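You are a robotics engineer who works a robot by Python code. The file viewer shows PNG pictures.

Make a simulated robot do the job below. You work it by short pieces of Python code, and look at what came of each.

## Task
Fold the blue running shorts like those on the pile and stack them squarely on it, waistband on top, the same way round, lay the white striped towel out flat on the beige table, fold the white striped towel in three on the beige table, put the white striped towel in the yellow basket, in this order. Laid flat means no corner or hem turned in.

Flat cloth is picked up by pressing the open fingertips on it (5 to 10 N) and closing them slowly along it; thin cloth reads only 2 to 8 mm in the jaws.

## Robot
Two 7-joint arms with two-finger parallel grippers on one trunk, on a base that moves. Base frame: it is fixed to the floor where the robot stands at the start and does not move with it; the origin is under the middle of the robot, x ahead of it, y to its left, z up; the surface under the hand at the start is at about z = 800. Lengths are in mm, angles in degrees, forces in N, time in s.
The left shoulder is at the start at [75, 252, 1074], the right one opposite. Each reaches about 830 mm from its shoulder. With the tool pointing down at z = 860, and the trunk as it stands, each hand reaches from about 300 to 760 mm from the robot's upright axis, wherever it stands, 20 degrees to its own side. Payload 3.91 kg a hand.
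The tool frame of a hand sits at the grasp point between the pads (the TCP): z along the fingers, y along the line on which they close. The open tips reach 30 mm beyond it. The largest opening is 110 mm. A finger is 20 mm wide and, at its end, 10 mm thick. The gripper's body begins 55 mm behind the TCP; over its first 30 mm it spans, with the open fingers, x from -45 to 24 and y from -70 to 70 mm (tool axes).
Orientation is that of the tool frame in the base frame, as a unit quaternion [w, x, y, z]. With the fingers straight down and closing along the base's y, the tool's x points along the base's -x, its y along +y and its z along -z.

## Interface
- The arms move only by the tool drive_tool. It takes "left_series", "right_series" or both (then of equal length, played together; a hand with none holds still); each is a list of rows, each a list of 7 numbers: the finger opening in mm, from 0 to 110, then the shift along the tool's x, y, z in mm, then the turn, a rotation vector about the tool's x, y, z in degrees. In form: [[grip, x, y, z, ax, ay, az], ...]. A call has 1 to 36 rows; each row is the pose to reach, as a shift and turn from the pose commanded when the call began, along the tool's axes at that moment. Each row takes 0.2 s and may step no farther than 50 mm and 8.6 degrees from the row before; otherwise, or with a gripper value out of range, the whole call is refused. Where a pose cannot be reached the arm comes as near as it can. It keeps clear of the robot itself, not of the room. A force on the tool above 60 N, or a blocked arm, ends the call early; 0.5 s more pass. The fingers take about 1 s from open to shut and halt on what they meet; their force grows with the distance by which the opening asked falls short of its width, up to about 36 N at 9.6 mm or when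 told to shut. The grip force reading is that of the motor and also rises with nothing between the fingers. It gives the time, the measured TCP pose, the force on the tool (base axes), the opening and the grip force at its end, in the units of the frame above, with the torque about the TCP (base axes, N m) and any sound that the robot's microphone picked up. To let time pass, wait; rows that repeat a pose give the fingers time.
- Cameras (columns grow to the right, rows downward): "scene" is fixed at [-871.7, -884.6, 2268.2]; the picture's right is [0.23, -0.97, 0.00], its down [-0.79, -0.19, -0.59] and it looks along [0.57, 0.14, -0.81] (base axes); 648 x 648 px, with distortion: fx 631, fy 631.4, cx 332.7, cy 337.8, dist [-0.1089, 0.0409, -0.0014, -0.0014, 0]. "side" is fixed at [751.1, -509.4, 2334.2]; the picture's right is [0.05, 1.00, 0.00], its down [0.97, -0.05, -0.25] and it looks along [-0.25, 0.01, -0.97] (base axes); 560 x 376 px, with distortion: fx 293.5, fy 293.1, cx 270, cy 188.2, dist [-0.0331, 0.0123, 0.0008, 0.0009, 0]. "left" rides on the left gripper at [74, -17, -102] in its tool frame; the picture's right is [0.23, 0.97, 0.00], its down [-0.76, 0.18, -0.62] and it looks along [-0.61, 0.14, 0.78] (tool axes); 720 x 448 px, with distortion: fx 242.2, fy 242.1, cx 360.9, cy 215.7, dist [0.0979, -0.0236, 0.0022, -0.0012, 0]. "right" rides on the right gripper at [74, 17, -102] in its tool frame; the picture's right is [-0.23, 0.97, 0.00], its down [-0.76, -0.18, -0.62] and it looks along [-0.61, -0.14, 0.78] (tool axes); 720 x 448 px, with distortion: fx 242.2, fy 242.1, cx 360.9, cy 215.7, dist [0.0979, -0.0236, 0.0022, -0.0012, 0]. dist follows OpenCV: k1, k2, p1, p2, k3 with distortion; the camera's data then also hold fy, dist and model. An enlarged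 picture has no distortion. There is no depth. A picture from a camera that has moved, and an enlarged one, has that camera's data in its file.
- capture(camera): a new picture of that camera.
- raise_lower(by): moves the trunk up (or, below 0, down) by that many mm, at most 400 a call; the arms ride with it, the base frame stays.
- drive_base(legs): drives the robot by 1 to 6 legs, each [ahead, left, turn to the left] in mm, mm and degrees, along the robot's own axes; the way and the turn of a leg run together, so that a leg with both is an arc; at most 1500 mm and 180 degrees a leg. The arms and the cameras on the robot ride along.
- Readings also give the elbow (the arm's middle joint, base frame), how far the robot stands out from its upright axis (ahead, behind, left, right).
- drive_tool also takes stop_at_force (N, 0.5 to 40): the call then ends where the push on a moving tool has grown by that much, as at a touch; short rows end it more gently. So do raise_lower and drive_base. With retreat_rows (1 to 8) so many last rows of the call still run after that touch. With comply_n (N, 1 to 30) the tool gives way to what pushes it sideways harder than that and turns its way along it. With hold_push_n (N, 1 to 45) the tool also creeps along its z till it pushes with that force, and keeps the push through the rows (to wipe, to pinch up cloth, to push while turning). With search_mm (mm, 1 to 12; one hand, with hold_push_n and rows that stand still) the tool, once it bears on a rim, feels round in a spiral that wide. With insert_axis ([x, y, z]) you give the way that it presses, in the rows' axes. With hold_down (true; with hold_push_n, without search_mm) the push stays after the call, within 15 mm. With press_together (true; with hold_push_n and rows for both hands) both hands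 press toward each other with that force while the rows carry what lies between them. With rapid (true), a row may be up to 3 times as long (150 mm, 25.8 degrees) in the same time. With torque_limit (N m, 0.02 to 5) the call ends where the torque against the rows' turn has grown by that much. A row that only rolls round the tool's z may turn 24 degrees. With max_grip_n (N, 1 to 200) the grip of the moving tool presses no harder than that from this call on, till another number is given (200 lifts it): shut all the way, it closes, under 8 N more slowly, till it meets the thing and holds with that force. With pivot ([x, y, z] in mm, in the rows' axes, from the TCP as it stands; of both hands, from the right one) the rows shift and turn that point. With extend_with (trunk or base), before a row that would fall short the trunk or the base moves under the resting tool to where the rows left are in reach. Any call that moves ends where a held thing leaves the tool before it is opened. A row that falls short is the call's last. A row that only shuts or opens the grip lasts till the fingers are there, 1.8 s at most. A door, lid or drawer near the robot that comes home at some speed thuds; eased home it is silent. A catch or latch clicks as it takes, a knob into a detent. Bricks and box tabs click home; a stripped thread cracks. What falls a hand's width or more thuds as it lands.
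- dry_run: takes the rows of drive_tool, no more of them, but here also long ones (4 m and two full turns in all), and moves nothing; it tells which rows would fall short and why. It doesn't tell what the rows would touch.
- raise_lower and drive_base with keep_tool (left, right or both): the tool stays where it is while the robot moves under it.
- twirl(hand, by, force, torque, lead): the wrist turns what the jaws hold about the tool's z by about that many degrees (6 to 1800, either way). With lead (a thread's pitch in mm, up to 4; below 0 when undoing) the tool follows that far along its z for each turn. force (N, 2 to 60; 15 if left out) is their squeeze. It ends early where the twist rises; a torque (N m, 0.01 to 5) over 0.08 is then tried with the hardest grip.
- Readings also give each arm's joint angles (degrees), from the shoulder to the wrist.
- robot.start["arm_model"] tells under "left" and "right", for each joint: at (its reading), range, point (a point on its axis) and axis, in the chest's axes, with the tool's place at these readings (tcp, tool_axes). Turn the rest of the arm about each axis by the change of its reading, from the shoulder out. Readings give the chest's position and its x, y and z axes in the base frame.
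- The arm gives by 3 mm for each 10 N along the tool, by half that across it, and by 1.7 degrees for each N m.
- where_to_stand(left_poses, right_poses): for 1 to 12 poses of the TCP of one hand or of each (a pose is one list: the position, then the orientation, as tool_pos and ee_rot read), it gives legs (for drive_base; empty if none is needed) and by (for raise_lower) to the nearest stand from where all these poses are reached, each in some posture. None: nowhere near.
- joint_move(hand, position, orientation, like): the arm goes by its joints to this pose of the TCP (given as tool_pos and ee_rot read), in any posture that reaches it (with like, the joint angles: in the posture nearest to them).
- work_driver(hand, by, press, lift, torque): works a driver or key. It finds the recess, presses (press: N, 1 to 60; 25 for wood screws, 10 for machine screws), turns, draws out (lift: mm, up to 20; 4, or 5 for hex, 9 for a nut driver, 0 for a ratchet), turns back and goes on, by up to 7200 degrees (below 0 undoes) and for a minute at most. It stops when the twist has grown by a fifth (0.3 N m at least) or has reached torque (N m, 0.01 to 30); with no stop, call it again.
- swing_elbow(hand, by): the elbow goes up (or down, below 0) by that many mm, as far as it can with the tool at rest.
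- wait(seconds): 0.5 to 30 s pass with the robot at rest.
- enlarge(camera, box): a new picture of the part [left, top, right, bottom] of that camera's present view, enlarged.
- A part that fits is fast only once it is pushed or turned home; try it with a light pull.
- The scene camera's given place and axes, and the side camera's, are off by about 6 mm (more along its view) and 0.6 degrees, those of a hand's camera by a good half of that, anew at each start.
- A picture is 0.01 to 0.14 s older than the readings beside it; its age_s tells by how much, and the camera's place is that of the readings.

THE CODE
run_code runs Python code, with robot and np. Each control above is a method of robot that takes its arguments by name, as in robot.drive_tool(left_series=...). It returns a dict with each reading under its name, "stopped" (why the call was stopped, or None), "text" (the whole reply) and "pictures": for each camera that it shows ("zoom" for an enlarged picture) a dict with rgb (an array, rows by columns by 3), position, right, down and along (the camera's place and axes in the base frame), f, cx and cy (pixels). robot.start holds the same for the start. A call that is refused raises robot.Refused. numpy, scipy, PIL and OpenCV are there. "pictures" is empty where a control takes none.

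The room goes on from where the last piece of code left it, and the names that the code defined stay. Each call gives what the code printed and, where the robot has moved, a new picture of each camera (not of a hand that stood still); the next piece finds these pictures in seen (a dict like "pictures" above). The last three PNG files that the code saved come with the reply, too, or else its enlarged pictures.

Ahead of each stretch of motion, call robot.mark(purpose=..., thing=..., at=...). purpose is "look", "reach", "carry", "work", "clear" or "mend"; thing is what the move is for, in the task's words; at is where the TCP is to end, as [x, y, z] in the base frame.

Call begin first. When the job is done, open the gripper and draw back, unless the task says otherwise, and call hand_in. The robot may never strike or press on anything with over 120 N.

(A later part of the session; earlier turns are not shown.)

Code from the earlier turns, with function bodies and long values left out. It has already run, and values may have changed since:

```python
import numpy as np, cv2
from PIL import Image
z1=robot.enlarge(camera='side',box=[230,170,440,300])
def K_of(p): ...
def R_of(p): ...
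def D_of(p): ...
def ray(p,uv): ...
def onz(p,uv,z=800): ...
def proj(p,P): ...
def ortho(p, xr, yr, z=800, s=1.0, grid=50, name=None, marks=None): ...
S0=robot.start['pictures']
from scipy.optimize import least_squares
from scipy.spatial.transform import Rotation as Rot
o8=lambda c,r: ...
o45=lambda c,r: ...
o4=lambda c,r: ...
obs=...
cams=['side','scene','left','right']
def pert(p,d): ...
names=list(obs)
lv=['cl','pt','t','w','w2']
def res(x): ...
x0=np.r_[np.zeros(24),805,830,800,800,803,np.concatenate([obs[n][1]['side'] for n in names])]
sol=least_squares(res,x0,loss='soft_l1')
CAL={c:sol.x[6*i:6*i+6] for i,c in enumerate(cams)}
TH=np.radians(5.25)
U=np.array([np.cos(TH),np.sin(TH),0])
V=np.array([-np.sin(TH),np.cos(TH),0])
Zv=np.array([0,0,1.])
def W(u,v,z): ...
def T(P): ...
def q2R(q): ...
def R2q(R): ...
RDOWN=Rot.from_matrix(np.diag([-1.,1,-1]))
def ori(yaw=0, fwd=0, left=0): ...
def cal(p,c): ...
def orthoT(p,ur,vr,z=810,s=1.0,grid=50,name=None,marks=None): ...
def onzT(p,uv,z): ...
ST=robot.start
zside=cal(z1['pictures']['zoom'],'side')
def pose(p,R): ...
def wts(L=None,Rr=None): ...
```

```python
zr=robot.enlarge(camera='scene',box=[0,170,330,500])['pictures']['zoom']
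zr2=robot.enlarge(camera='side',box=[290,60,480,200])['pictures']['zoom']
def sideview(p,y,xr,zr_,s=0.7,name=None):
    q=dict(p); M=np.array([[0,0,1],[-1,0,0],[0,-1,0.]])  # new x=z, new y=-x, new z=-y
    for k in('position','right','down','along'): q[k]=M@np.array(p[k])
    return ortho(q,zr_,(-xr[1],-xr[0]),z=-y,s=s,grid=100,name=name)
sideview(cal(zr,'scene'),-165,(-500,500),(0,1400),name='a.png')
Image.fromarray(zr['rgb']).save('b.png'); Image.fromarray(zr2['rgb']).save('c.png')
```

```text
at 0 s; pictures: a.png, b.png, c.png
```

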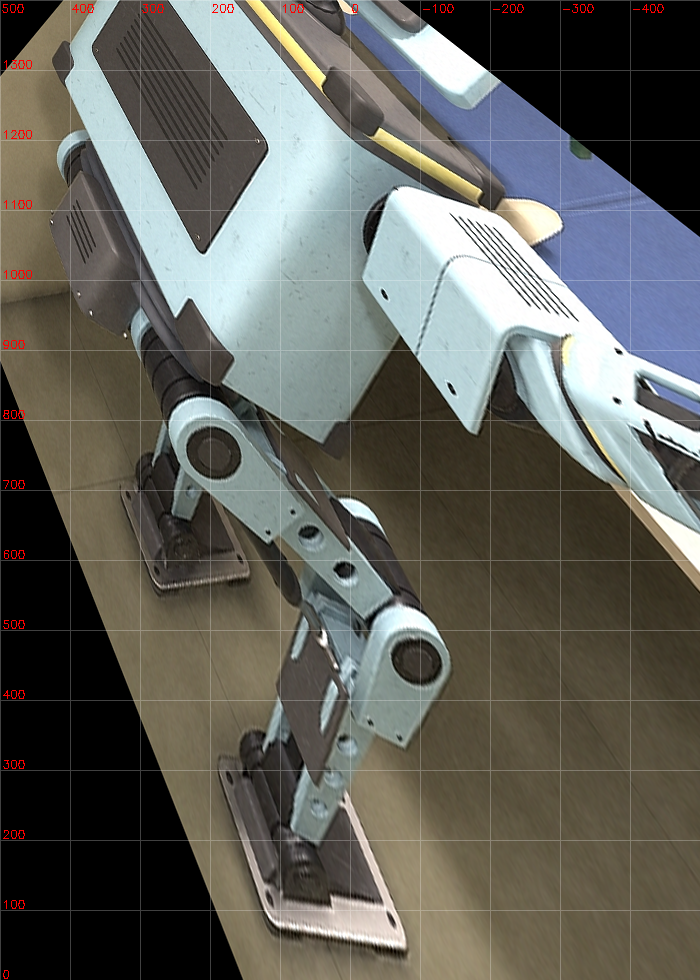

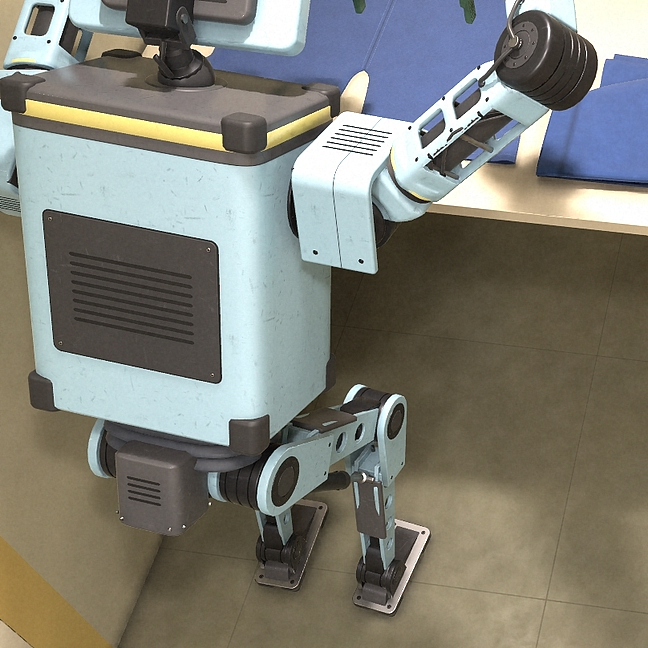

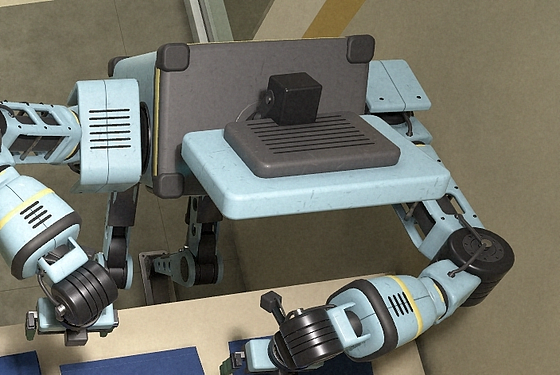

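```python
AM=robot.start['arm_model']
def fk(hand,q):
    m=AM[hand]; Rm=np.eye(3); t=np.zeros(3); pts=[]
    for i in range(7):
        p=np.array(m['point'][i]); a=np.array(m['axis'][i]); a=a/np.linalg.norm(a)
        pts.append(Rm@p+t)
        Ri=Rot.from_rotvec(a*np.radians(q[i]-m['at'][i])).as_matrix()
        t=Rm@(p-Ri@p)+t; Rm=Rm@Ri
    return Rm@np.array(m['tcp'])+t, Rm@np.array(m['tool_axes']).T, np.array(pts)
def chest(st): return np.array(st['chest position']),np.array(st['chest axes']).T
for h in('left','right'):
    c,Rc=chest(ST); p,Rm,pts=fk(h,ST[h+'_joint angles']); print(c+Rc@p, c+Rc@pts[3], c+Rc@pts[5])
def cur(h,st=None):
    st=st or ST; return np.array(st[h+'_tool_pos'],float),q2R(st[h+'_ee_rot'])
def rel(p0,R0,p,R,g):
    return [float(g)]+[float(a) for a in R0.inv().apply(np.array(p)-p0)]+[float(a) for a in np.degrees((R0.inv()*R).as_rotvec())]
def emu(p,R,stand,st=None):
    # pose as it would lie if the robot, now at its place, stood at stand=(u,v,heading in table frame)
    st=st or ST; b=st['robot x, y, heading']
    Rs=Rot.from_euler('z',b[2]-(stand[2]+np.degrees(TH)),degrees=True)
    return Rs.apply(p-W(stand[0],stand[1],0))+np.array([b[0],b[1],0]),Rs*R
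def dry(L=None,Rr=None,stands=None):
    kw={}
    for h,S in(('left',L),('right',Rr)):
        if S:
            p0,R0=cur(h); rows=[]
            for i,(p,R) in enumerate(S):
                if stands: p,R=emu(p,R,stands[i])
                rows.append(rel(p0,R0,p,R,50))
            kw[h+'_series']=rows
    return robot.dry_run(**kw)
for hd,su,sv,D in((55,130,-190,430),(45,150,-150,420),(35,170,-100,420)):
    s1=(su,sv,hd); s2=(su,sv-D,hd)
    Rr=[(W(848,130,900),ori(0,15)),(W(848,130,835),ori(0,15)),(W(848,130,930),ori(0,15,10)),(W(848,-215,900),ori(0,15,30)),(W(848,-225,845),ori(0,15,40))]
    L=[(W(415,245,900),ori()),(W(415,245,835),ori()),(W(415,170,980),ori(0,0,10)),(W(415,-260,960),ori(0,0,30)),(W(415,-345,845),ori(0,0,40))]
    r=dry(L,Rr,[s1,s1,s1,s2,s2]); print(hd,r['text'])
print(r.keys())
print('box',onzT(cal(S0['scene'],'scene'),[[372,392],[482,402],[378,309],[484,317]],180), onzT(cal(S0['scene'],'scene'),[[376,400],[478,409],[498,427]],0))
```

```text
[ 497.1   -4.  1053. ] [ 385.9  280.7 1193.6] [ 497.5   -2.7 1243. ]
[ 435.  -336.7 1126.5] [ 167.8 -489.6 1290.3] [ 434.6 -336.9 1316.5]
55 left hand would fall short: row 5 (row 5: the arm would meet the robot's body; short by 12.0 mm and 1.0 degrees; another posture of the arm reaches the last pose; with extend_with the robot looks for a place from which the rows are in reach)
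45 right hand would fall short: row 1, 2, 3 (row 1: joint 2 at its end (1 is at the shoulder); short by 20.0 mm and 3.0 degrees; another posture of the arm reaches the last pose; with extend_with the robot looks for a place from which the rows are in reach)
35 right hand would fall short: row 1, 2, 3, 4, 5 (row 1: joint 2 at its end (1 is at the shoulder); short by 76.0 mm and 8.0 degrees; another posture of the arm reaches the last pose; with extend_with the robot looks for a place from which the rows are in reach)
dict_keys(['stopped', 'text', 'right hand would fall short', 'pictures'])
box [[  305.6  -750.5   180. ]
 [  318.9 -1172.5   180. ]
 [  713.3  -731.    180. ]
 [  733.3 -1176.8   180. ]] [[  377.7  -766.9     0. ]
 [  392.5 -1188.5     0. ]
 [  319.4 -1271.1     0. ]]
at 0 s; pictures: scene, side
```

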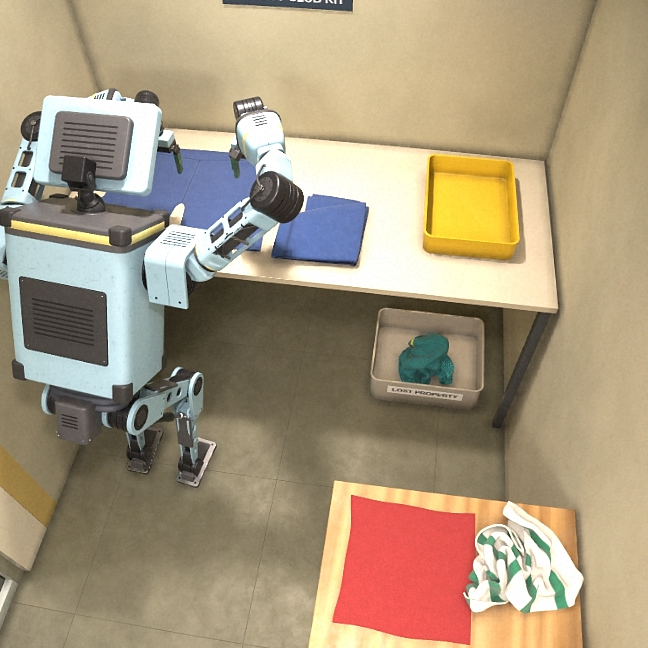

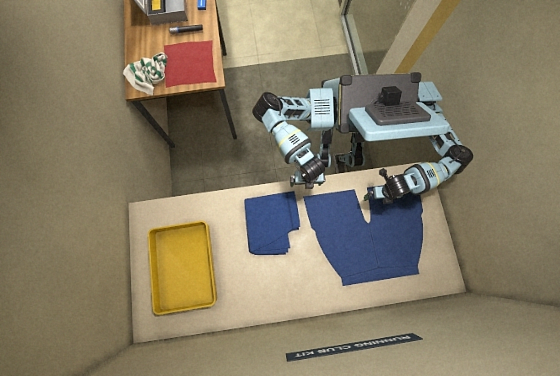

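```python
from scipy.interpolate import CubicSpline, PchipInterpolator
def upd(r):
    global ST
    if 'left_tool_pos' in r: ST=r
    return r
def show(r=None):
    r=r or ST
    b=r['robot x, y, heading']; bt=T([b[0],b[1],0])
    print('t',r['t'],'stopped',r['stopped'],'| base uv',bt[:2],'hd',round(b[2]-np.degrees(TH),1),'chest',r['chest position'][2],r['chest axes'][0])
    for h in('left','right'):
        p,R=cur(h,r)
        print(' ',h,'tcp',T(p),'z-ax',np.round(T(R.apply([0,0,1])),2).tolist(),'y-ax',np.round(T(R.apply([0,1,0])),2).tolist(),'open',r[h+'_opening'],'gf',r[h+'_gripper_force'],'F',T(r[h+'_force']),'elb',T(r[h+'_elbow']).round(),'q',np.round(r[h+'_joint angles']).tolist())
    for k in r:
        if 'short' in k or 'sound' in k or 'heard' in k: print('  !!',k,r[k])
    known=('t:','left_','right_','trunk travel','robot x','stands out','chest ')
    ex=[l for l in r['text'].split('\n') if not l.startswith(known)]
    if ex: print('  txt:',ex)
GR={'left':110.,'right':110.}
def curve(h,wps):
    p0,R0=cur(h); P=[p0]+[np.array(w[0],float) for w in wps]; Rs=[R0]+[w[1] for w in wps]; G=[GR[h]]+[w[2] for w in wps]
    return np.array(P),Rs,np.array(G,float)
def plan(L=None,Rr=None,step=42,astep=7.5,ease=True,nmin=2):
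    H={h:curve(h,w) for h,w in(('left',L),('right',Rr)) if w}
    n=len(next(iter(H.values()))[0])
    seg=np.zeros(n-1)
    for P,Rs,G in H.values():
        for i in range(n-1):
            seg[i]=max(seg[i],np.linalg.norm(P[i+1]-P[i])/step,np.degrees((Rs[i].inv()*Rs[i+1]).magnitude())/astep,0.3)
    tk=np.r_[0,np.cumsum(seg)]
    N=max(nmin,int(np.ceil(tk[-1]+(1.2 if ease else 0))))
    while True:
        w=np.ones(N)
        if ease and N>=3: w[0]=0.55; w[-1]=0.4
        if ease and N>=6: w[-2]=0.75
        ts=np.cumsum(w)/w.sum()*tk[-1]; out={}; ok=True
        for h,(P,Rs,G) in H.items():
            ps=PchipInterpolator(tk,P)(ts); gs=np.interp(ts,tk,G); rows=[]; pp,Rp=P[0],Rs[0]
            for t,p,g in zip(ts,ps,gs):
                i=min(np.searchsorted(tk,t,side='right')-1,n-2); f=(t-tk[i])/seg[i]
                R=Rs[i]*Rot.from_rotvec((Rs[i].inv()*Rs[i+1]).as_rotvec()*f)
                if np.linalg.norm(p-pp)>min(49,step*1.17) or np.degrees((Rp.inv()*R).magnitude())>8.4: ok=False
                pp,Rp=p,R; rows.append(rel(P[0],Rs[0],p,R,min(110,max(0,g))))
            out[h+'_series']=rows
        if ok: return out
        N+=1
def go(L=None,Rr=None,step=42,astep=7.5,ease=True,test=False,nmin=2,force=False,**kw):
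    s=plan(L,Rr,step,astep,ease,nmin); n=len(next(iter(s.values())))
    assert n<=36,n
    d=robot.dry_run(**s)
    bad=any('short' in k for k in d) or 'would fall short' in d['text']
    if test or (bad and not force):
        print('rows',n,d['text']); 
        if bad and not test: raise RuntimeError('short')
        return
    r=upd(robot.drive_tool(**s,**kw))
    for k,v in s.items(): GR[k[:-7]]=v[-1][0]
    show(r); return r
def leg(frm,to):
    th=np.radians(to[2]-frm[2]); a=np.radians(frm[2])+th/2
    d=np.array(to[:2],float)-np.array(frm[:2],float); k=1 if abs(th)<1e-6 else (th/2)/np.sin(th/2)
    return [float(k*(d[0]*np.cos(a)+d[1]*np.sin(a))),float(k*(-d[0]*np.sin(a)+d[1]*np.cos(a))),float(np.degrees(th))]
def stand():
    b=ST['robot x, y, heading']; bt=T([b[0],b[1],0]); return (bt[0],bt[1],b[2]-np.degrees(TH))
def drive(*tos,**kw):
    f=stand(); legs=[]
    for t in tos:
        t=(t[0],t[1],f[2]+(t[2]-f[2]+180)%360-180); legs.append(leg(f,t)); f=t
    print('legs',np.round(legs).tolist())
    r=upd(robot.drive_base(legs=legs,**kw)); show(r); return r
def mark(purpose,thing,p): robot.mark(purpose=purpose,thing=thing,at=[float(round(a,1)) for a in p])
for hd,su,sv,D in((57,110,-215,440),(57,110,-215,470),(55,110,-210,400)):
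    s1=(su,sv,hd); s2=(su,sv-D,hd)
    Rr=[(W(842,122,900),ori(0,20)),(W(842,122,835),ori(0,20)),(W(842,185,900),ori(0,20,10)),(W(842,-215,900),ori(0,20,30)),(W(842,-215,845),ori(0,20,40)),(W(842,-260,900),ori(0,20,40))]
    Rr[2]=(W(842,100,920),ori(0,20,10))
    L=[(W(412,237,900),ori()),(W(412,237,835),ori()),(W(412,170,980),ori(0,0,10)),(W(412,-260,960),ori(0,0,25)),(W(412,-325,845),ori(0,0,40)),(W(412,-370,900),ori(0,0,40))]
    r=dry(L,Rr,[s1,s1,s1,s2,s2,s2]); print(hd,D,r['text'])
```

```text
57 440 left hand would fall short: row 6 (row 6: the arm would meet the robot's body; short by 36.0 mm and 0.0 degrees; the last pose is in reach with the trunk moved by 100.0 mm; with extend_with the robot looks for a place from which the rows are in reach)
57 470 right hand would fall short: row 4, 5 (row 4: joint 2 at its end (1 is at the shoulder); short by 14.0 mm and 2.0 degrees; another posture of the arm reaches the last pose; with extend_with the robot looks for a place from which the rows are in reach)
55 400 left hand would fall short: row 5, 6 (row 5: the arm would meet the robot's body; short by 11.0 mm and 1.0 degrees; the last pose is in reach with the trunk moved by 150.0 mm; with extend_with the robot looks for a place from which the rows are in reach)
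at 0 s; pictures: scene, side
```

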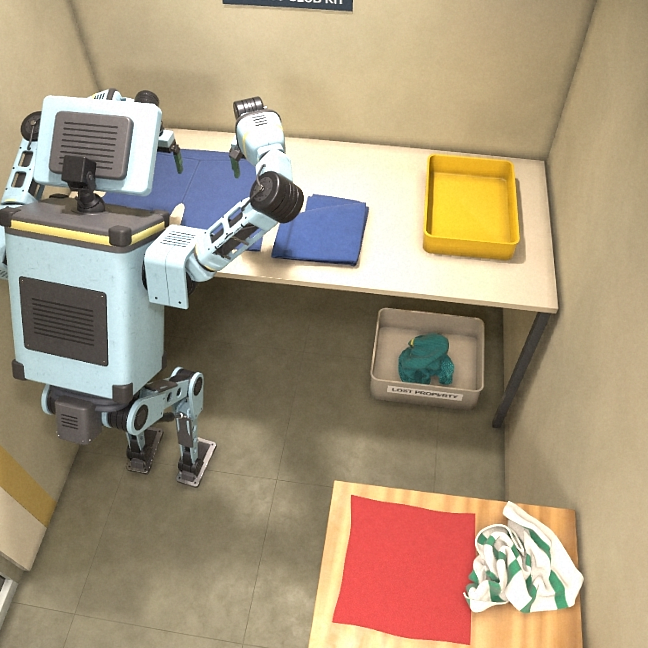

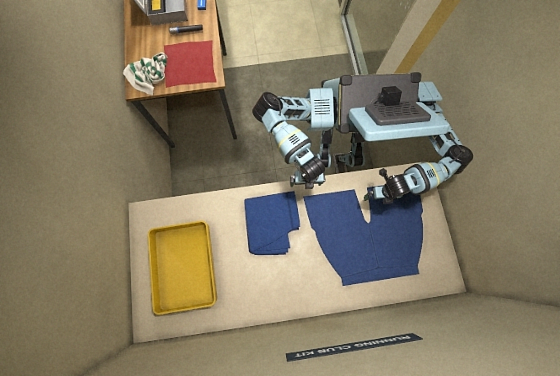

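```python
C0,RC0=chest(robot.start); b0=robot.start['robot x, y, heading']; C0=C0-np.array([b0[0],b0[1],0])
def chest_at(s):
    Rz=Rot.from_euler('z',s[2]+np.degrees(TH),degrees=True).as_matrix()
    return W(s[0],s[1],0)+Rz@C0,Rz@RC0
def ik(h,p,R,ch,q0,wq=0.02):
    c,Rc=ch; pt=Rc.T@(p-c); Rt=Rc.T@R.as_matrix(); rg=np.array(AM[h]['range'])
    q0=np.clip(q0,rg[:,0]+1,rg[:,1]-1)
    def f(q):
        a,b,_=fk(h,q)
        return np.r_[a-pt,200*Rot.from_matrix(Rt.T@b).as_rotvec(),wq*(q-q0)]
    s=least_squares(f,q0,bounds=(rg[:,0],rg[:,1]),max_nfev=60)
    return s.x,np.linalg.norm(s.fun[:6]),T(c+Rc@fk(h,s.x)[2][3])
s1=(110,-215,57)
rng=np.random.default_rng(0); rg=np.array(AM['right']['range'])
for i in range(24):
    q0=np.array([125,30,rng.uniform(-140,140),50,rng.uniform(-160,160),rng.choice([-80,80]),rng.uniform(-160,160)])
    q,e,el=ik('right',W(842,122,900),ori(0,20),chest_at(s1),q0)
    if e<1: print(q.round(),el.round())
print('left'); print(ik('left',W(412,237,900),ori(),chest_at(s1),np.array(ST['left_joint angles'])))
```

```text
[110. -13.  64.  60. -73. -84.  16.] [ 495.   11. 1019.]
[ 146.   30. -147.   59.  -67.   61. -104.] [ 640. -137. 1175.]
[116. -16.  78.  59. -85. -77.  14.] [ 488.   19. 1050.]
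[ 128.   40. -102.   59. -101.   81. -102.] [ 670. -167. 1099.]
[ 141.   35. -131.   60.   99.  -69.   78.] [ 656. -153. 1149.]
[ 115.  -15.   76.   59.   97.   78. -165.] [ 489.   18. 1045.]
[ 143.   34. -137.   59.  104.  -66.   77.] [ 651. -148. 1159.]
[ 134.   39. -116.   59.  -92.   75. -102.] [ 666. -162. 1123.]
[ 146.   30. -147.   59.  -67.   61. -104.] [ 640. -137. 1175.]
[ 146.   30. -147.   59.  -67.   61. -104.] [ 640. -137. 1175.]
[  97.   -1.   29.   59.  140.  100. -154.] [538. -31. 958.]
[103.  -9.  49.  60. -60. -91.  19.] [509.  -3. 989.]
[ 104.   36.  -52.   59. -136.   99. -112.] [ 659. -155. 1009.]
[ 146.   -3.  147.   59.   22.   47. -145.] [ 530.  -26. 1190.]
[108.  38. -60.  60.  50. -96.  70.] [ 664. -160. 1023.]
[  93.   11.    6.   60.  -15. -106.   39.] [579. -73. 944.]
[  95.   26.  -23.   60.   18. -106.   56.] [ 629. -123.  964.]
left
(array([ 127.7,    7.7,  -96.3,   77.4,  -82.8,   86.1, -167.9]), np.float64(0.00991672237429802), array([ 105.8,  272. , 1107.2]))
at 0 s; pictures: none, as the robot has not moved
```

```python
mark('reach','blue running shorts',W(412,237,900))
r=drive((45,-140,12),(110,-215,57))
```

```text
legs [[36.0, -141.0, 17.0], [11.0, -101.0, 45.0]]
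t 4.1 stopped None | base uv [ 108.4 -211.7] hd 56.4 chest 1084.9 [0.4012, 0.7525, -0.5223]
  left tcp [ 385.4  201.4 1053. ] z-ax [0.0, -0.0, -1.0] y-ax [-0.83, 0.55, -0.01] open 109.9 gf 0.0 F [-0.1  0.1 -0.5] elb [  87.  264. 1193.] q [142.0, 10.0, -89.0, 82.0, -70.0, 97.0, -106.0]
  right tcp [ 629.1  -33.5 1127.1] z-ax [0.0, 0.0, -1.0] y-ax [-0.84, 0.55, 0.0] open 109.9 gf 0.0 F [ 0.5 -0.3 -0.2] elb [ 610. -341. 1290.] q [14.0, 132.0, 36.0, 104.0, 131.0, -91.0, 34.0]
at 4 s; pictures: scene, right, left, side
```

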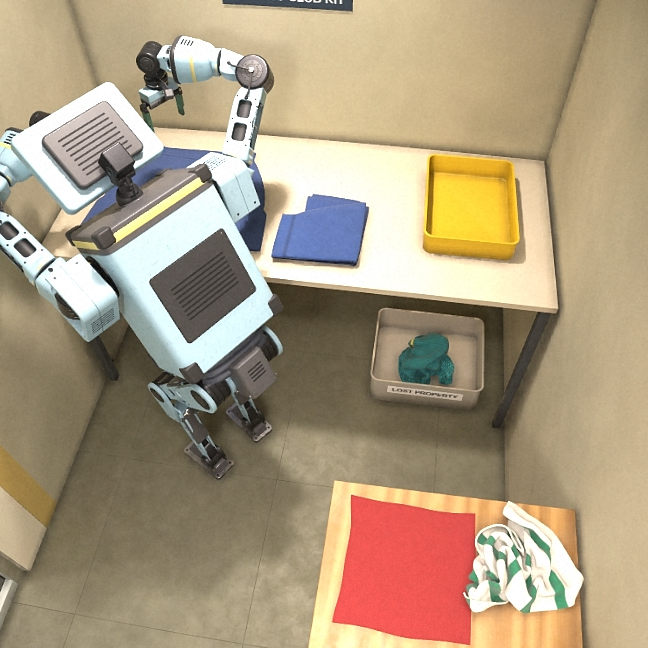

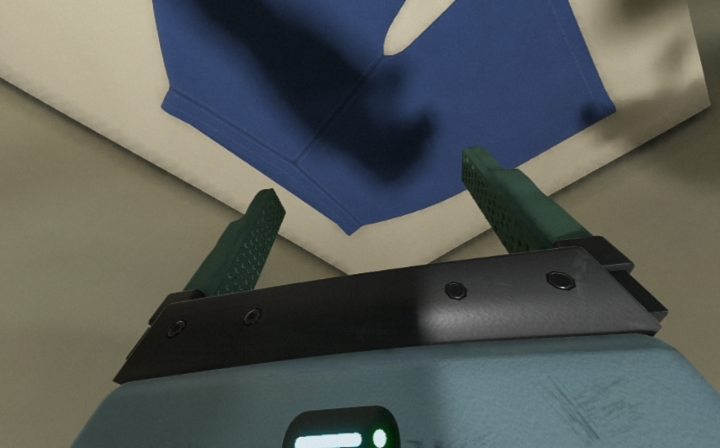

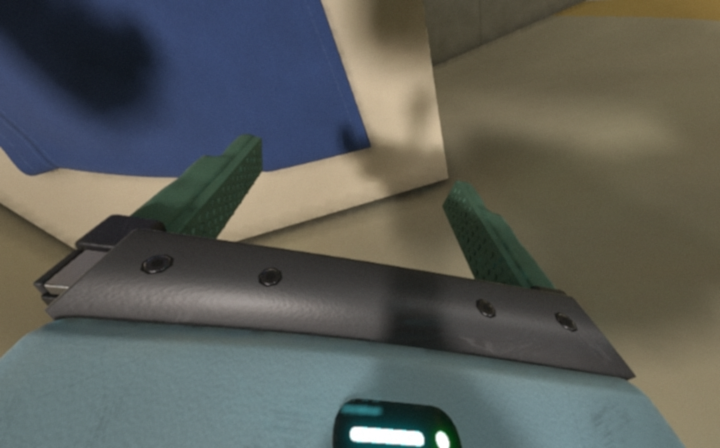

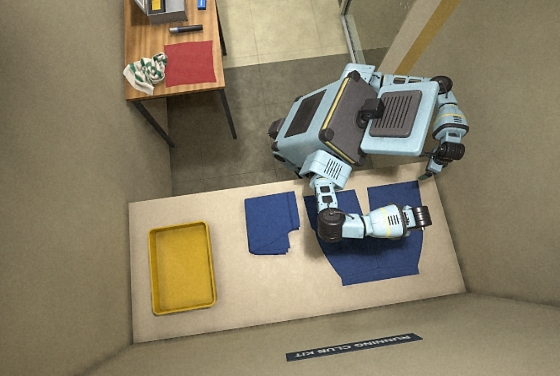

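```python
def handcal_from(c,d):
    p=S0[c]; Rc=R_of(p)
    return np.r_[Rc@d[:3],Rc@d[3:6]]
HC={c:handcal_from(c,CAL[c]) for c in('left','right')}
def cal(p,c):
    if c in('side','scene'): return pert(p,CAL[c])
    Rc=R_of(p); d=HC[c]; return pert(p,np.r_[Rc.T@d[:3],Rc.T@d[3:6]])
S1=dict(seen)
orthoT(cal(seen['right'],'right'),(280,1000),(-400,400),z=811,name='a.png')
orthoT(cal(seen['left'],'left'),(280,1000),(-400,400),z=811,name='b.png')
zp=robot.enlarge(camera='scene',box=[265,180,375,290])['pictures']['zoom']
Image.fromarray(zp['rgb']).save('c.png')
```

```text
at 4 s; pictures: a.png, b.png, c.png
```

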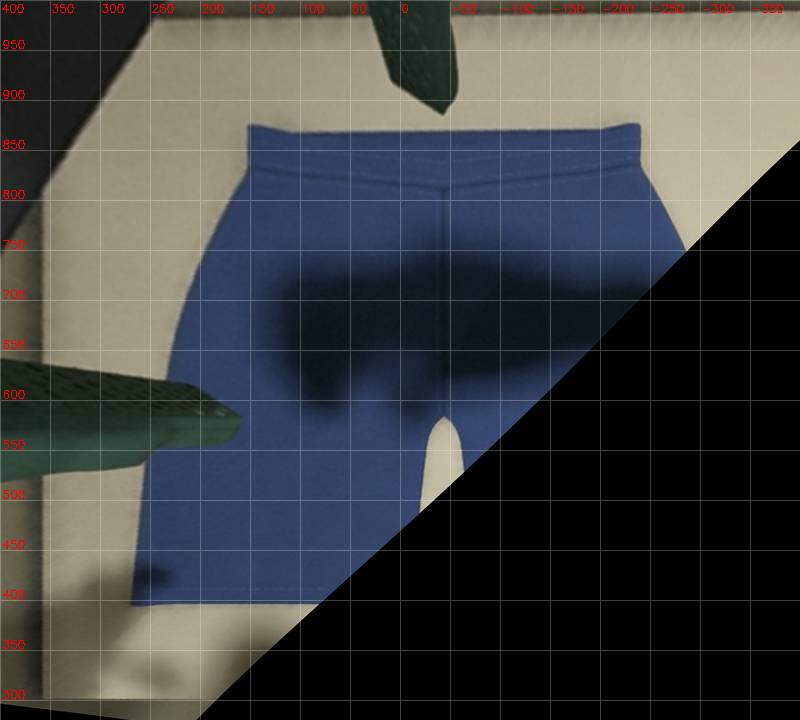

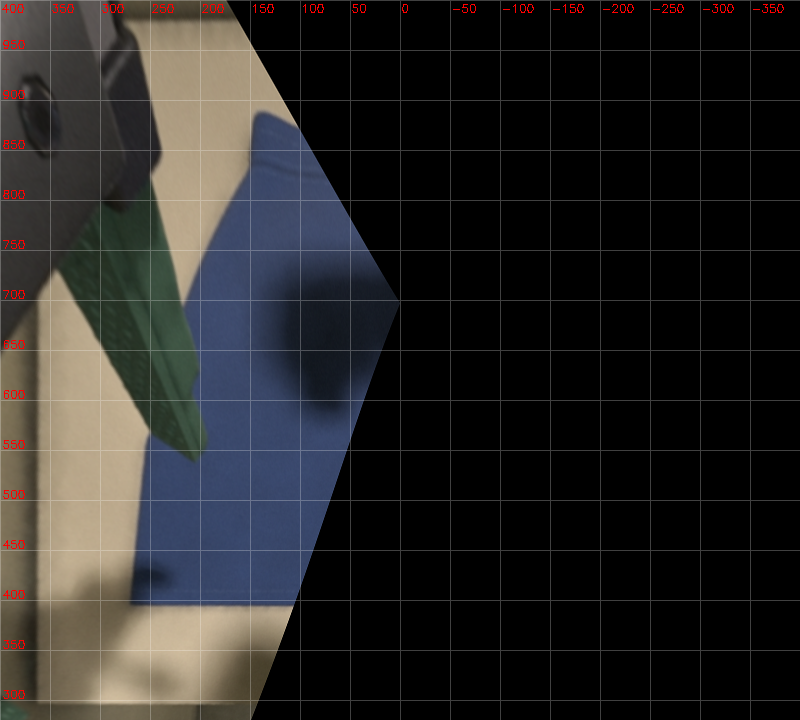

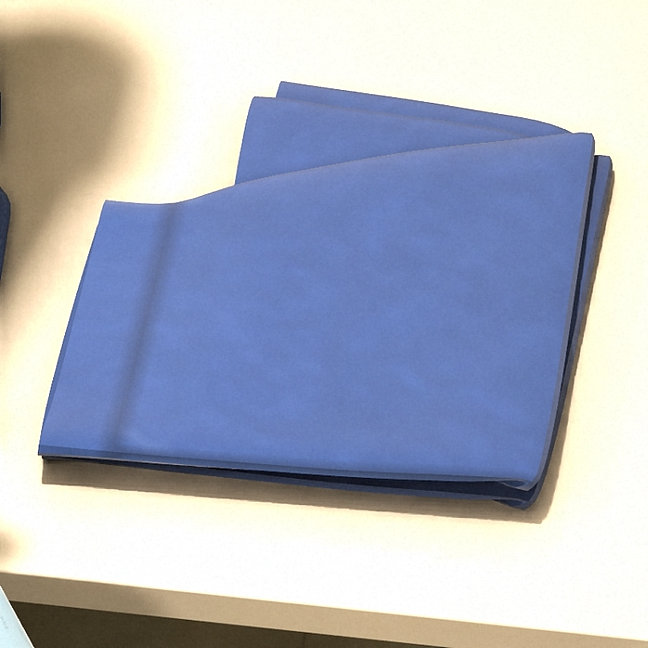

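```python
mark('reach','blue running shorts',W(842,119,895))
r=upd(robot.joint_move(hand='right',position=[float(a) for a in W(842,119,895)],orientation=R2q(ori(0,20)),like=[136,38,-120,59,90,-73,78])); show(r)
mark('reach','blue running shorts',W(416,234,885))
r=go(L=[(W(416,234,885),ori(),48)],Rr=[(W(843,119,875),ori(0,20),48)])
orthoT(cal(seen['right'],'right'),(720,920),(0,250),z=812,s=3,grid=20,name='a.png')
orthoT(cal(seen['left'],'left'),(320,520),(120,370),z=810,s=3,grid=20,name='b.png')
```

```text
t 9.6 stopped None | base uv [ 108.6 -211.7] hd 56.4 chest 1084.7 [0.4007, 0.7525, -0.5227]
  left tcp [ 385.8  201.5 1052.9] z-ax [0.0, -0.0, -1.0] y-ax [-0.83, 0.55, -0.01] open 109.9 gf 0.1 F [ 0.   0.1 -0.2] elb [  87.  264. 1193.] q [142.0, 10.0, -89.0, 82.0, -70.0, 97.0, -106.0]
  right tcp [842.2 119.1 895.3] z-ax [0.34, 0.0, -0.94] y-ax [-0.0, 1.0, -0.0] open 109.9 gf 0.0 F [ 0.4 -0.3 -0.8] elb [ 670. -167. 1118.] q [133.0, 40.0, -114.0, 61.0, 86.0, -76.0, 79.0]
t 11.9 stopped None | base uv [ 108.5 -211.7] hd 56.4 chest 1084.6 [0.4007, 0.7524, -0.5228]
  left tcp [416.3 233.3 884.5] z-ax [-0.0, -0.0, -1.0] y-ax [0.0, 1.0, -0.0] open 47.9 gf 0.1 F [-0.1  0.2  0. ] elb [ 112.  275. 1094.] q [125.0, 8.0, -96.0, 78.0, -85.0, 86.0, -167.0]
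  right tcp [842.9 119.2 874.7] z-ax [0.34, -0.0, -0.94] y-ax [0.0, 1.0, -0.0] open 48.2 gf 0.1 F [ 0.4 -0.3  0.2] elb [ 670. -164. 1108.] q [131.0, 39.0, -114.0, 61.0, 85.0, -74.0, 80.0]
  txt: ["left joints allow a turn about the tool's z of: [0.0, -340.0]", "right joints allow a turn about the tool's z of: [90.0, -250.0]"]
at 12 s; pictures: scene, right, left, side, a.png, b.png
```

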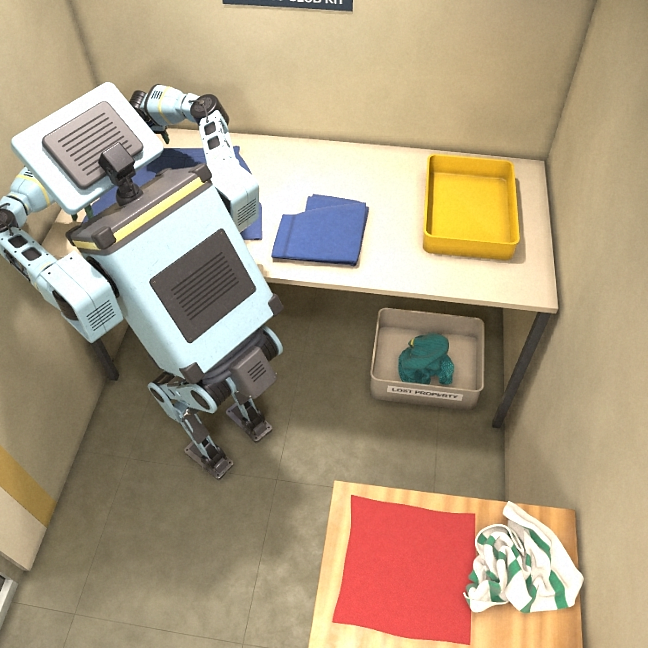

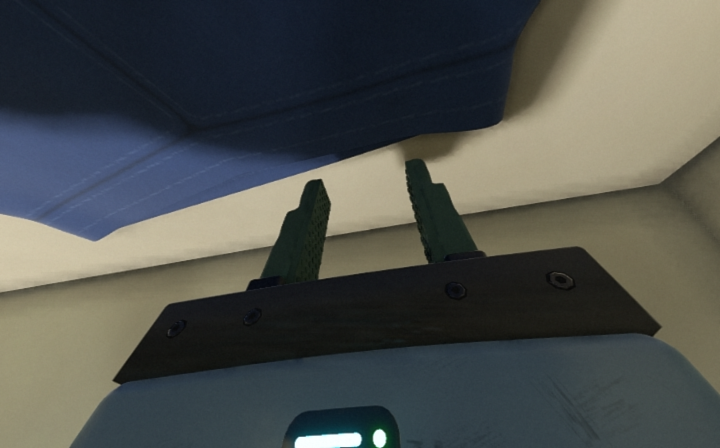

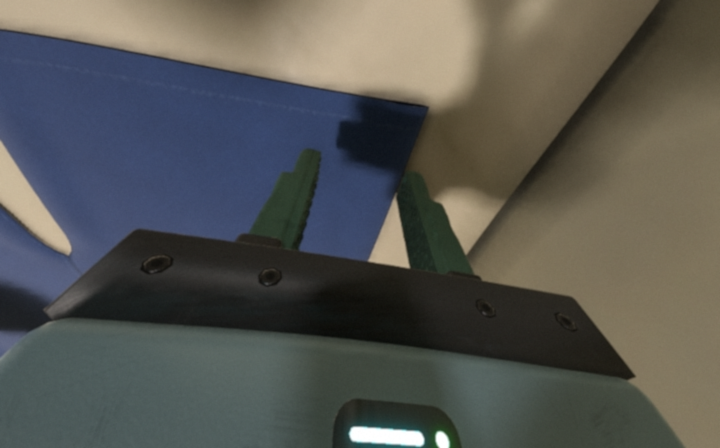

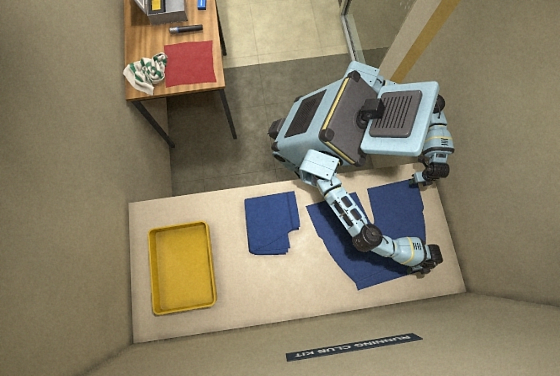

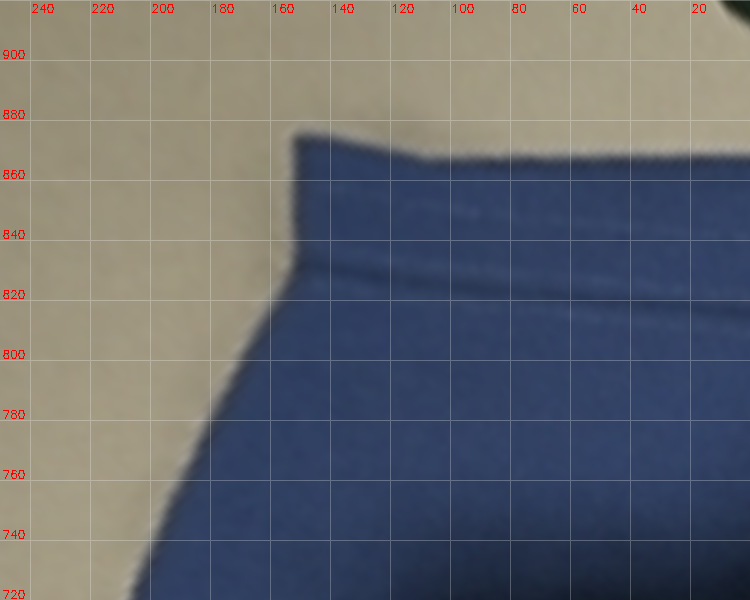

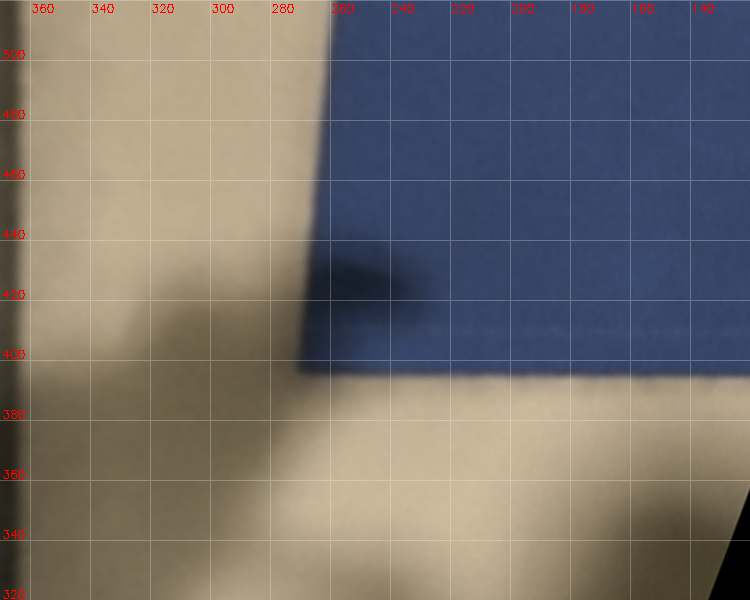

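```python
def zoom(c,box): return cal(robot.enlarge(camera=c,box=[int(a) for a in box])['pictures']['zoom'],c)
def zoomT(c,ur,vr,z=810,m=4):
    p=cal(S0[c],c); uv=proj(p,[W(u,v,z) for u in ur for v in vr]); h,w=p['rgb'].shape[:2]
    return zoom(c,[max(0,uv[:,0].min()-m),max(0,uv[:,1].min()-m),min(w,uv[:,0].max()+m),min(h,uv[:,1].max()+m)])
def cap(c): return cal(robot.capture(camera=c)['pictures'][c],c)
orthoT(zoomT('side',(300,950),(-450,350)),(280,980),(-500,400),z=811,name='a.png')
orthoT(cap('right'),(650,980),(-300,250),z=812,s=1.8,grid=20,name='b.png')
orthoT(cap('left'),(320,650),(-200,370),z=810,s=1.8,grid=20,name='c.png')
```

```text
at 12 s; pictures: a.png, b.png, c.png
```

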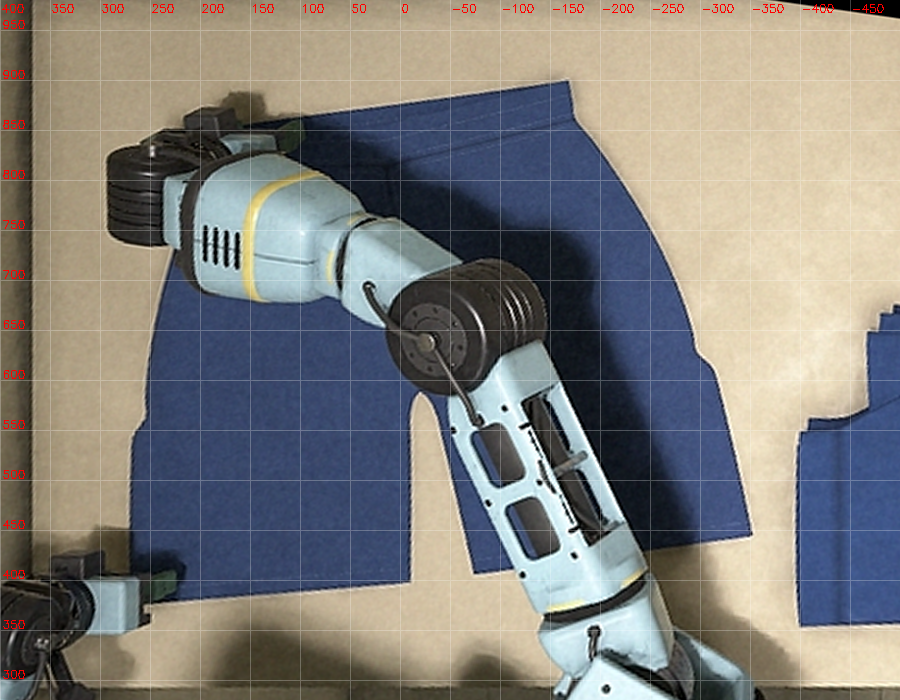

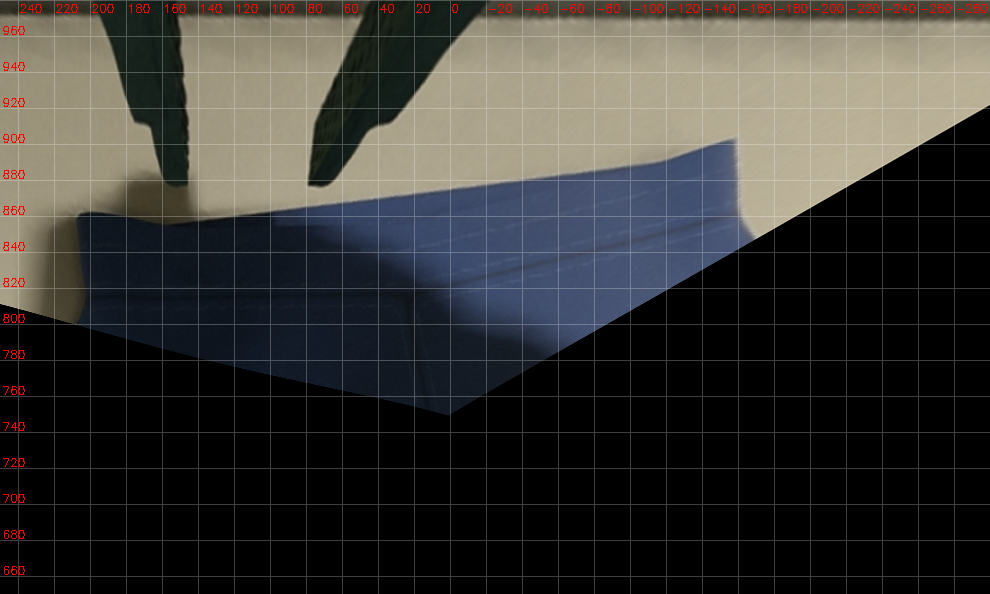

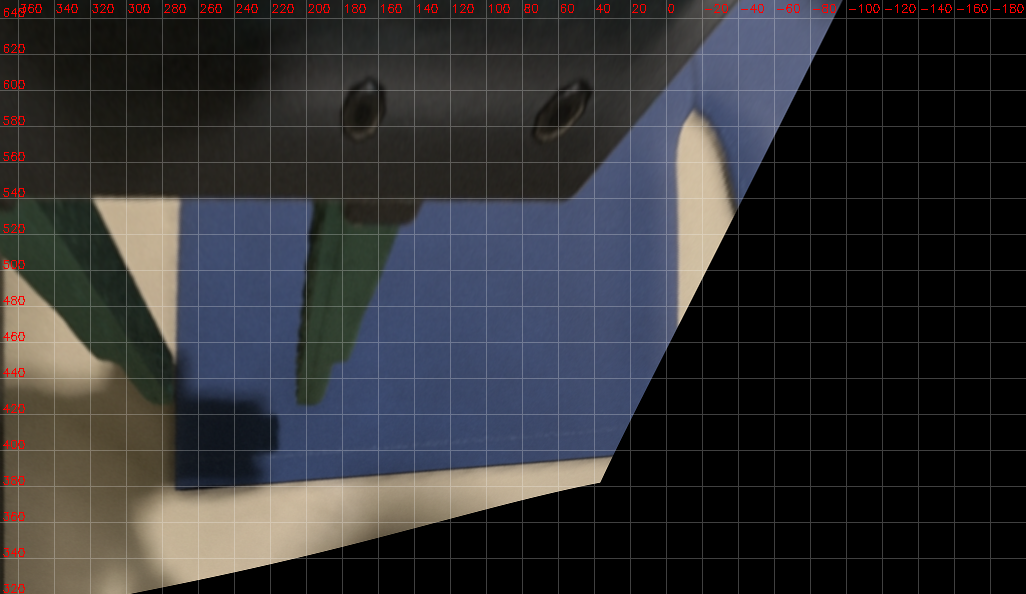

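```python
def still(hands,n,g=None):
    return {h+'_series':[[float(GR[h] if g is None else g),0,0,0,0,0,0]]*n for h in hands}
mark('reach','blue running shorts',W(833,167,836))
r=go(L=[(W(401,237,846),ori(4),48)],Rr=[(W(832,160,868),ori(4,20),48),(W(830,167,851),ori(4,20),48)][1:],step=25)
r=upd(robot.drive_tool(**still(['left','right'],5),hold_push_n=7)); show(r)
```

```text
t 13.2 stopped None | base uv [ 108.5 -211.7] hd 56.4 chest 1084.6 [0.4007, 0.7524, -0.5227]
  left tcp [400.7 237.6 846. ] z-ax [0.0, -0.0, -1.0] y-ax [-0.07, 1.0, -0.0] open 47.9 gf 0.0 F [ 0.1 -0.  -0.1] elb [  97.  283. 1074.] q [122.0, 10.0, -98.0, 81.0, -88.0, 82.0, -162.0]
  right tcp [829.5 166.3 851. ] z-ax [0.34, 0.0, -0.94] y-ax [-0.07, 1.0, -0.02] open 48.2 gf 0.0 F [ 0.1 -0.6  0.2] elb [ 645. -114. 1085.] q [126.0, 30.0, -112.0, 48.0, 87.0, -73.0, 73.0]
  txt: ["left joints allow a turn about the tool's z of: [10.0, -330.0]", "right joints allow a turn about the tool's z of: [100.0, -240.0]"]
t 14.6 stopped None | base uv [ 108.5 -211.7] hd 56.4 chest 1084.6 [0.4008, 0.7526, -0.5225]
  left tcp [401.1 237.7 833.3] z-ax [0.0, -0.0, -1.0] y-ax [-0.07, 1.0, -0.0] open 47.9 gf 0.0 F [-0.5  0.5  4.1] elb [  98.  282. 1067.] q [121.0, 10.0, -98.0, 81.0, -89.0, 82.0, -162.0]
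  right tcp [834.7 166.7 837.8] z-ax [0.34, 0.0, -0.94] y-ax [-0.07, 1.0, -0.02] open 48.2 gf 0.0 F [ 0.5 -0.4  0.7] elb [ 643. -108. 1075.] q [124.0, 29.0, -111.0, 45.0, 86.0, -71.0, 72.0]
  txt: ["left joints allow a turn about the tool's z of: [10.0, -330.0]", "right joints allow a turn about the tool's z of: [100.0, -240.0]"]
at 15 s; pictures: scene, right, left, side
```

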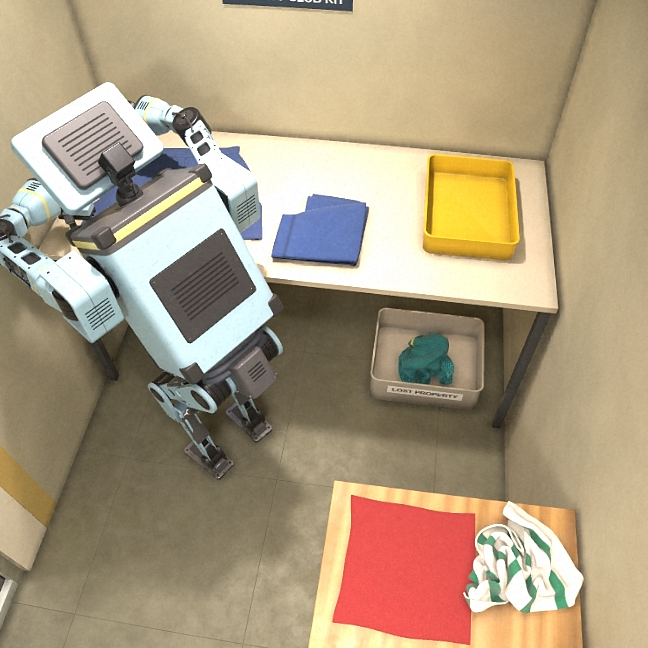

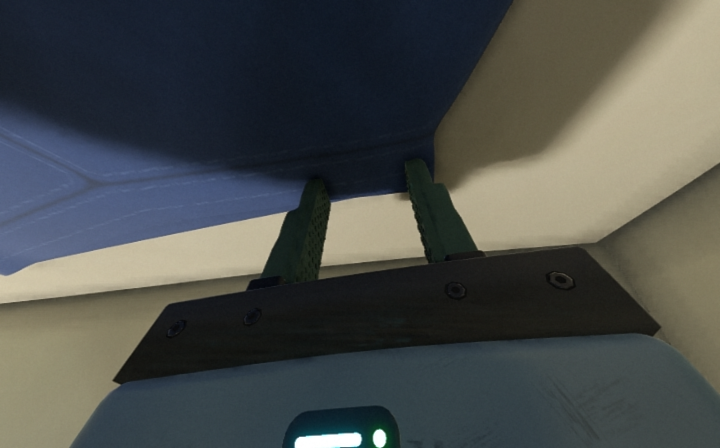

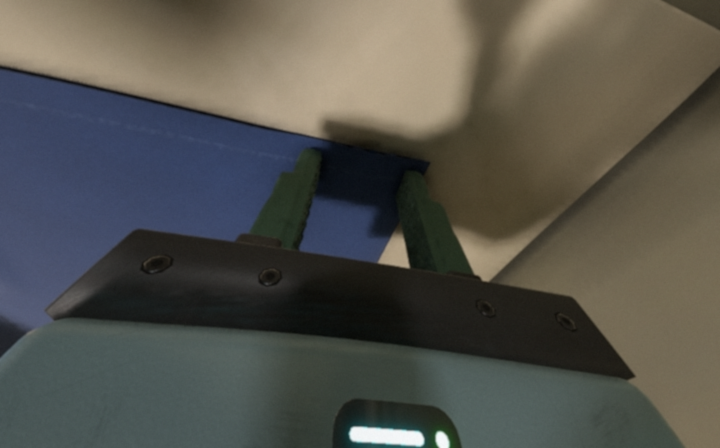

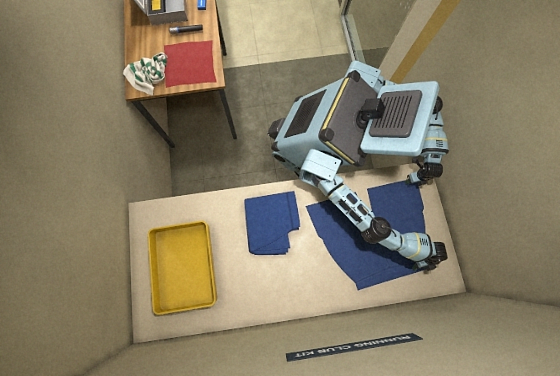

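```python
def pinch(hands,g0,shift={},n0=4,n=10,push=7,tail=2,**kw):
    s={}
    for h in hands:
        k=shift.get(h,0); rows=[[g0,0,0,0,0,0,0]]*n0
        for i in range(1,n+1):
            g=g0*(1-i/n); rows.append([g,0,k*min(g0-g,g0-5)/2,0,0,0,0])
        rows+= [rows[-1]]*tail
        s[h+'_series']=[[float(a) for a in r] for r in rows]; GR[h]=0.
    r=upd(robot.drive_tool(**s,hold_push_n=push,**kw)); show(r); return r
mark('work','blue running shorts',W(836,146,834))
r=pinch(['left','right'],48,{'left':-1,'right':-1},n0=5)
```

```text
t 23.0 stopped None | base uv [ 108.5 -211.7] hd 56.4 chest 1084.6 [0.4011, 0.7526, -0.5222]
  left tcp [402.5 216.4 833.3] z-ax [0.01, 0.0, -1.0] y-ax [-0.07, 1.0, 0.0] open 8.2 gf 34.1 F [1.4 1.8 7. ] elb [ 102.  281. 1067.] q [121.0, 9.0, -98.0, 84.0, -90.0, 81.0, -158.0]
  right tcp [837.1 147.5 836.4] z-ax [0.34, 0.01, -0.94] y-ax [-0.07, 1.0, -0.02] open 6.6 gf 9.6 F [-0.7  1.8  7. ] elb [ 657. -132. 1080.] q [125.0, 34.0, -112.0, 52.0, 84.0, -71.0, 75.0]
  txt: ["left joints allow a turn about the tool's z of: [10.0, -330.0]", "right joints allow a turn about the tool's z of: [100.0, -240.0]"]
at 23 s; pictures: scene, right, left, side
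```

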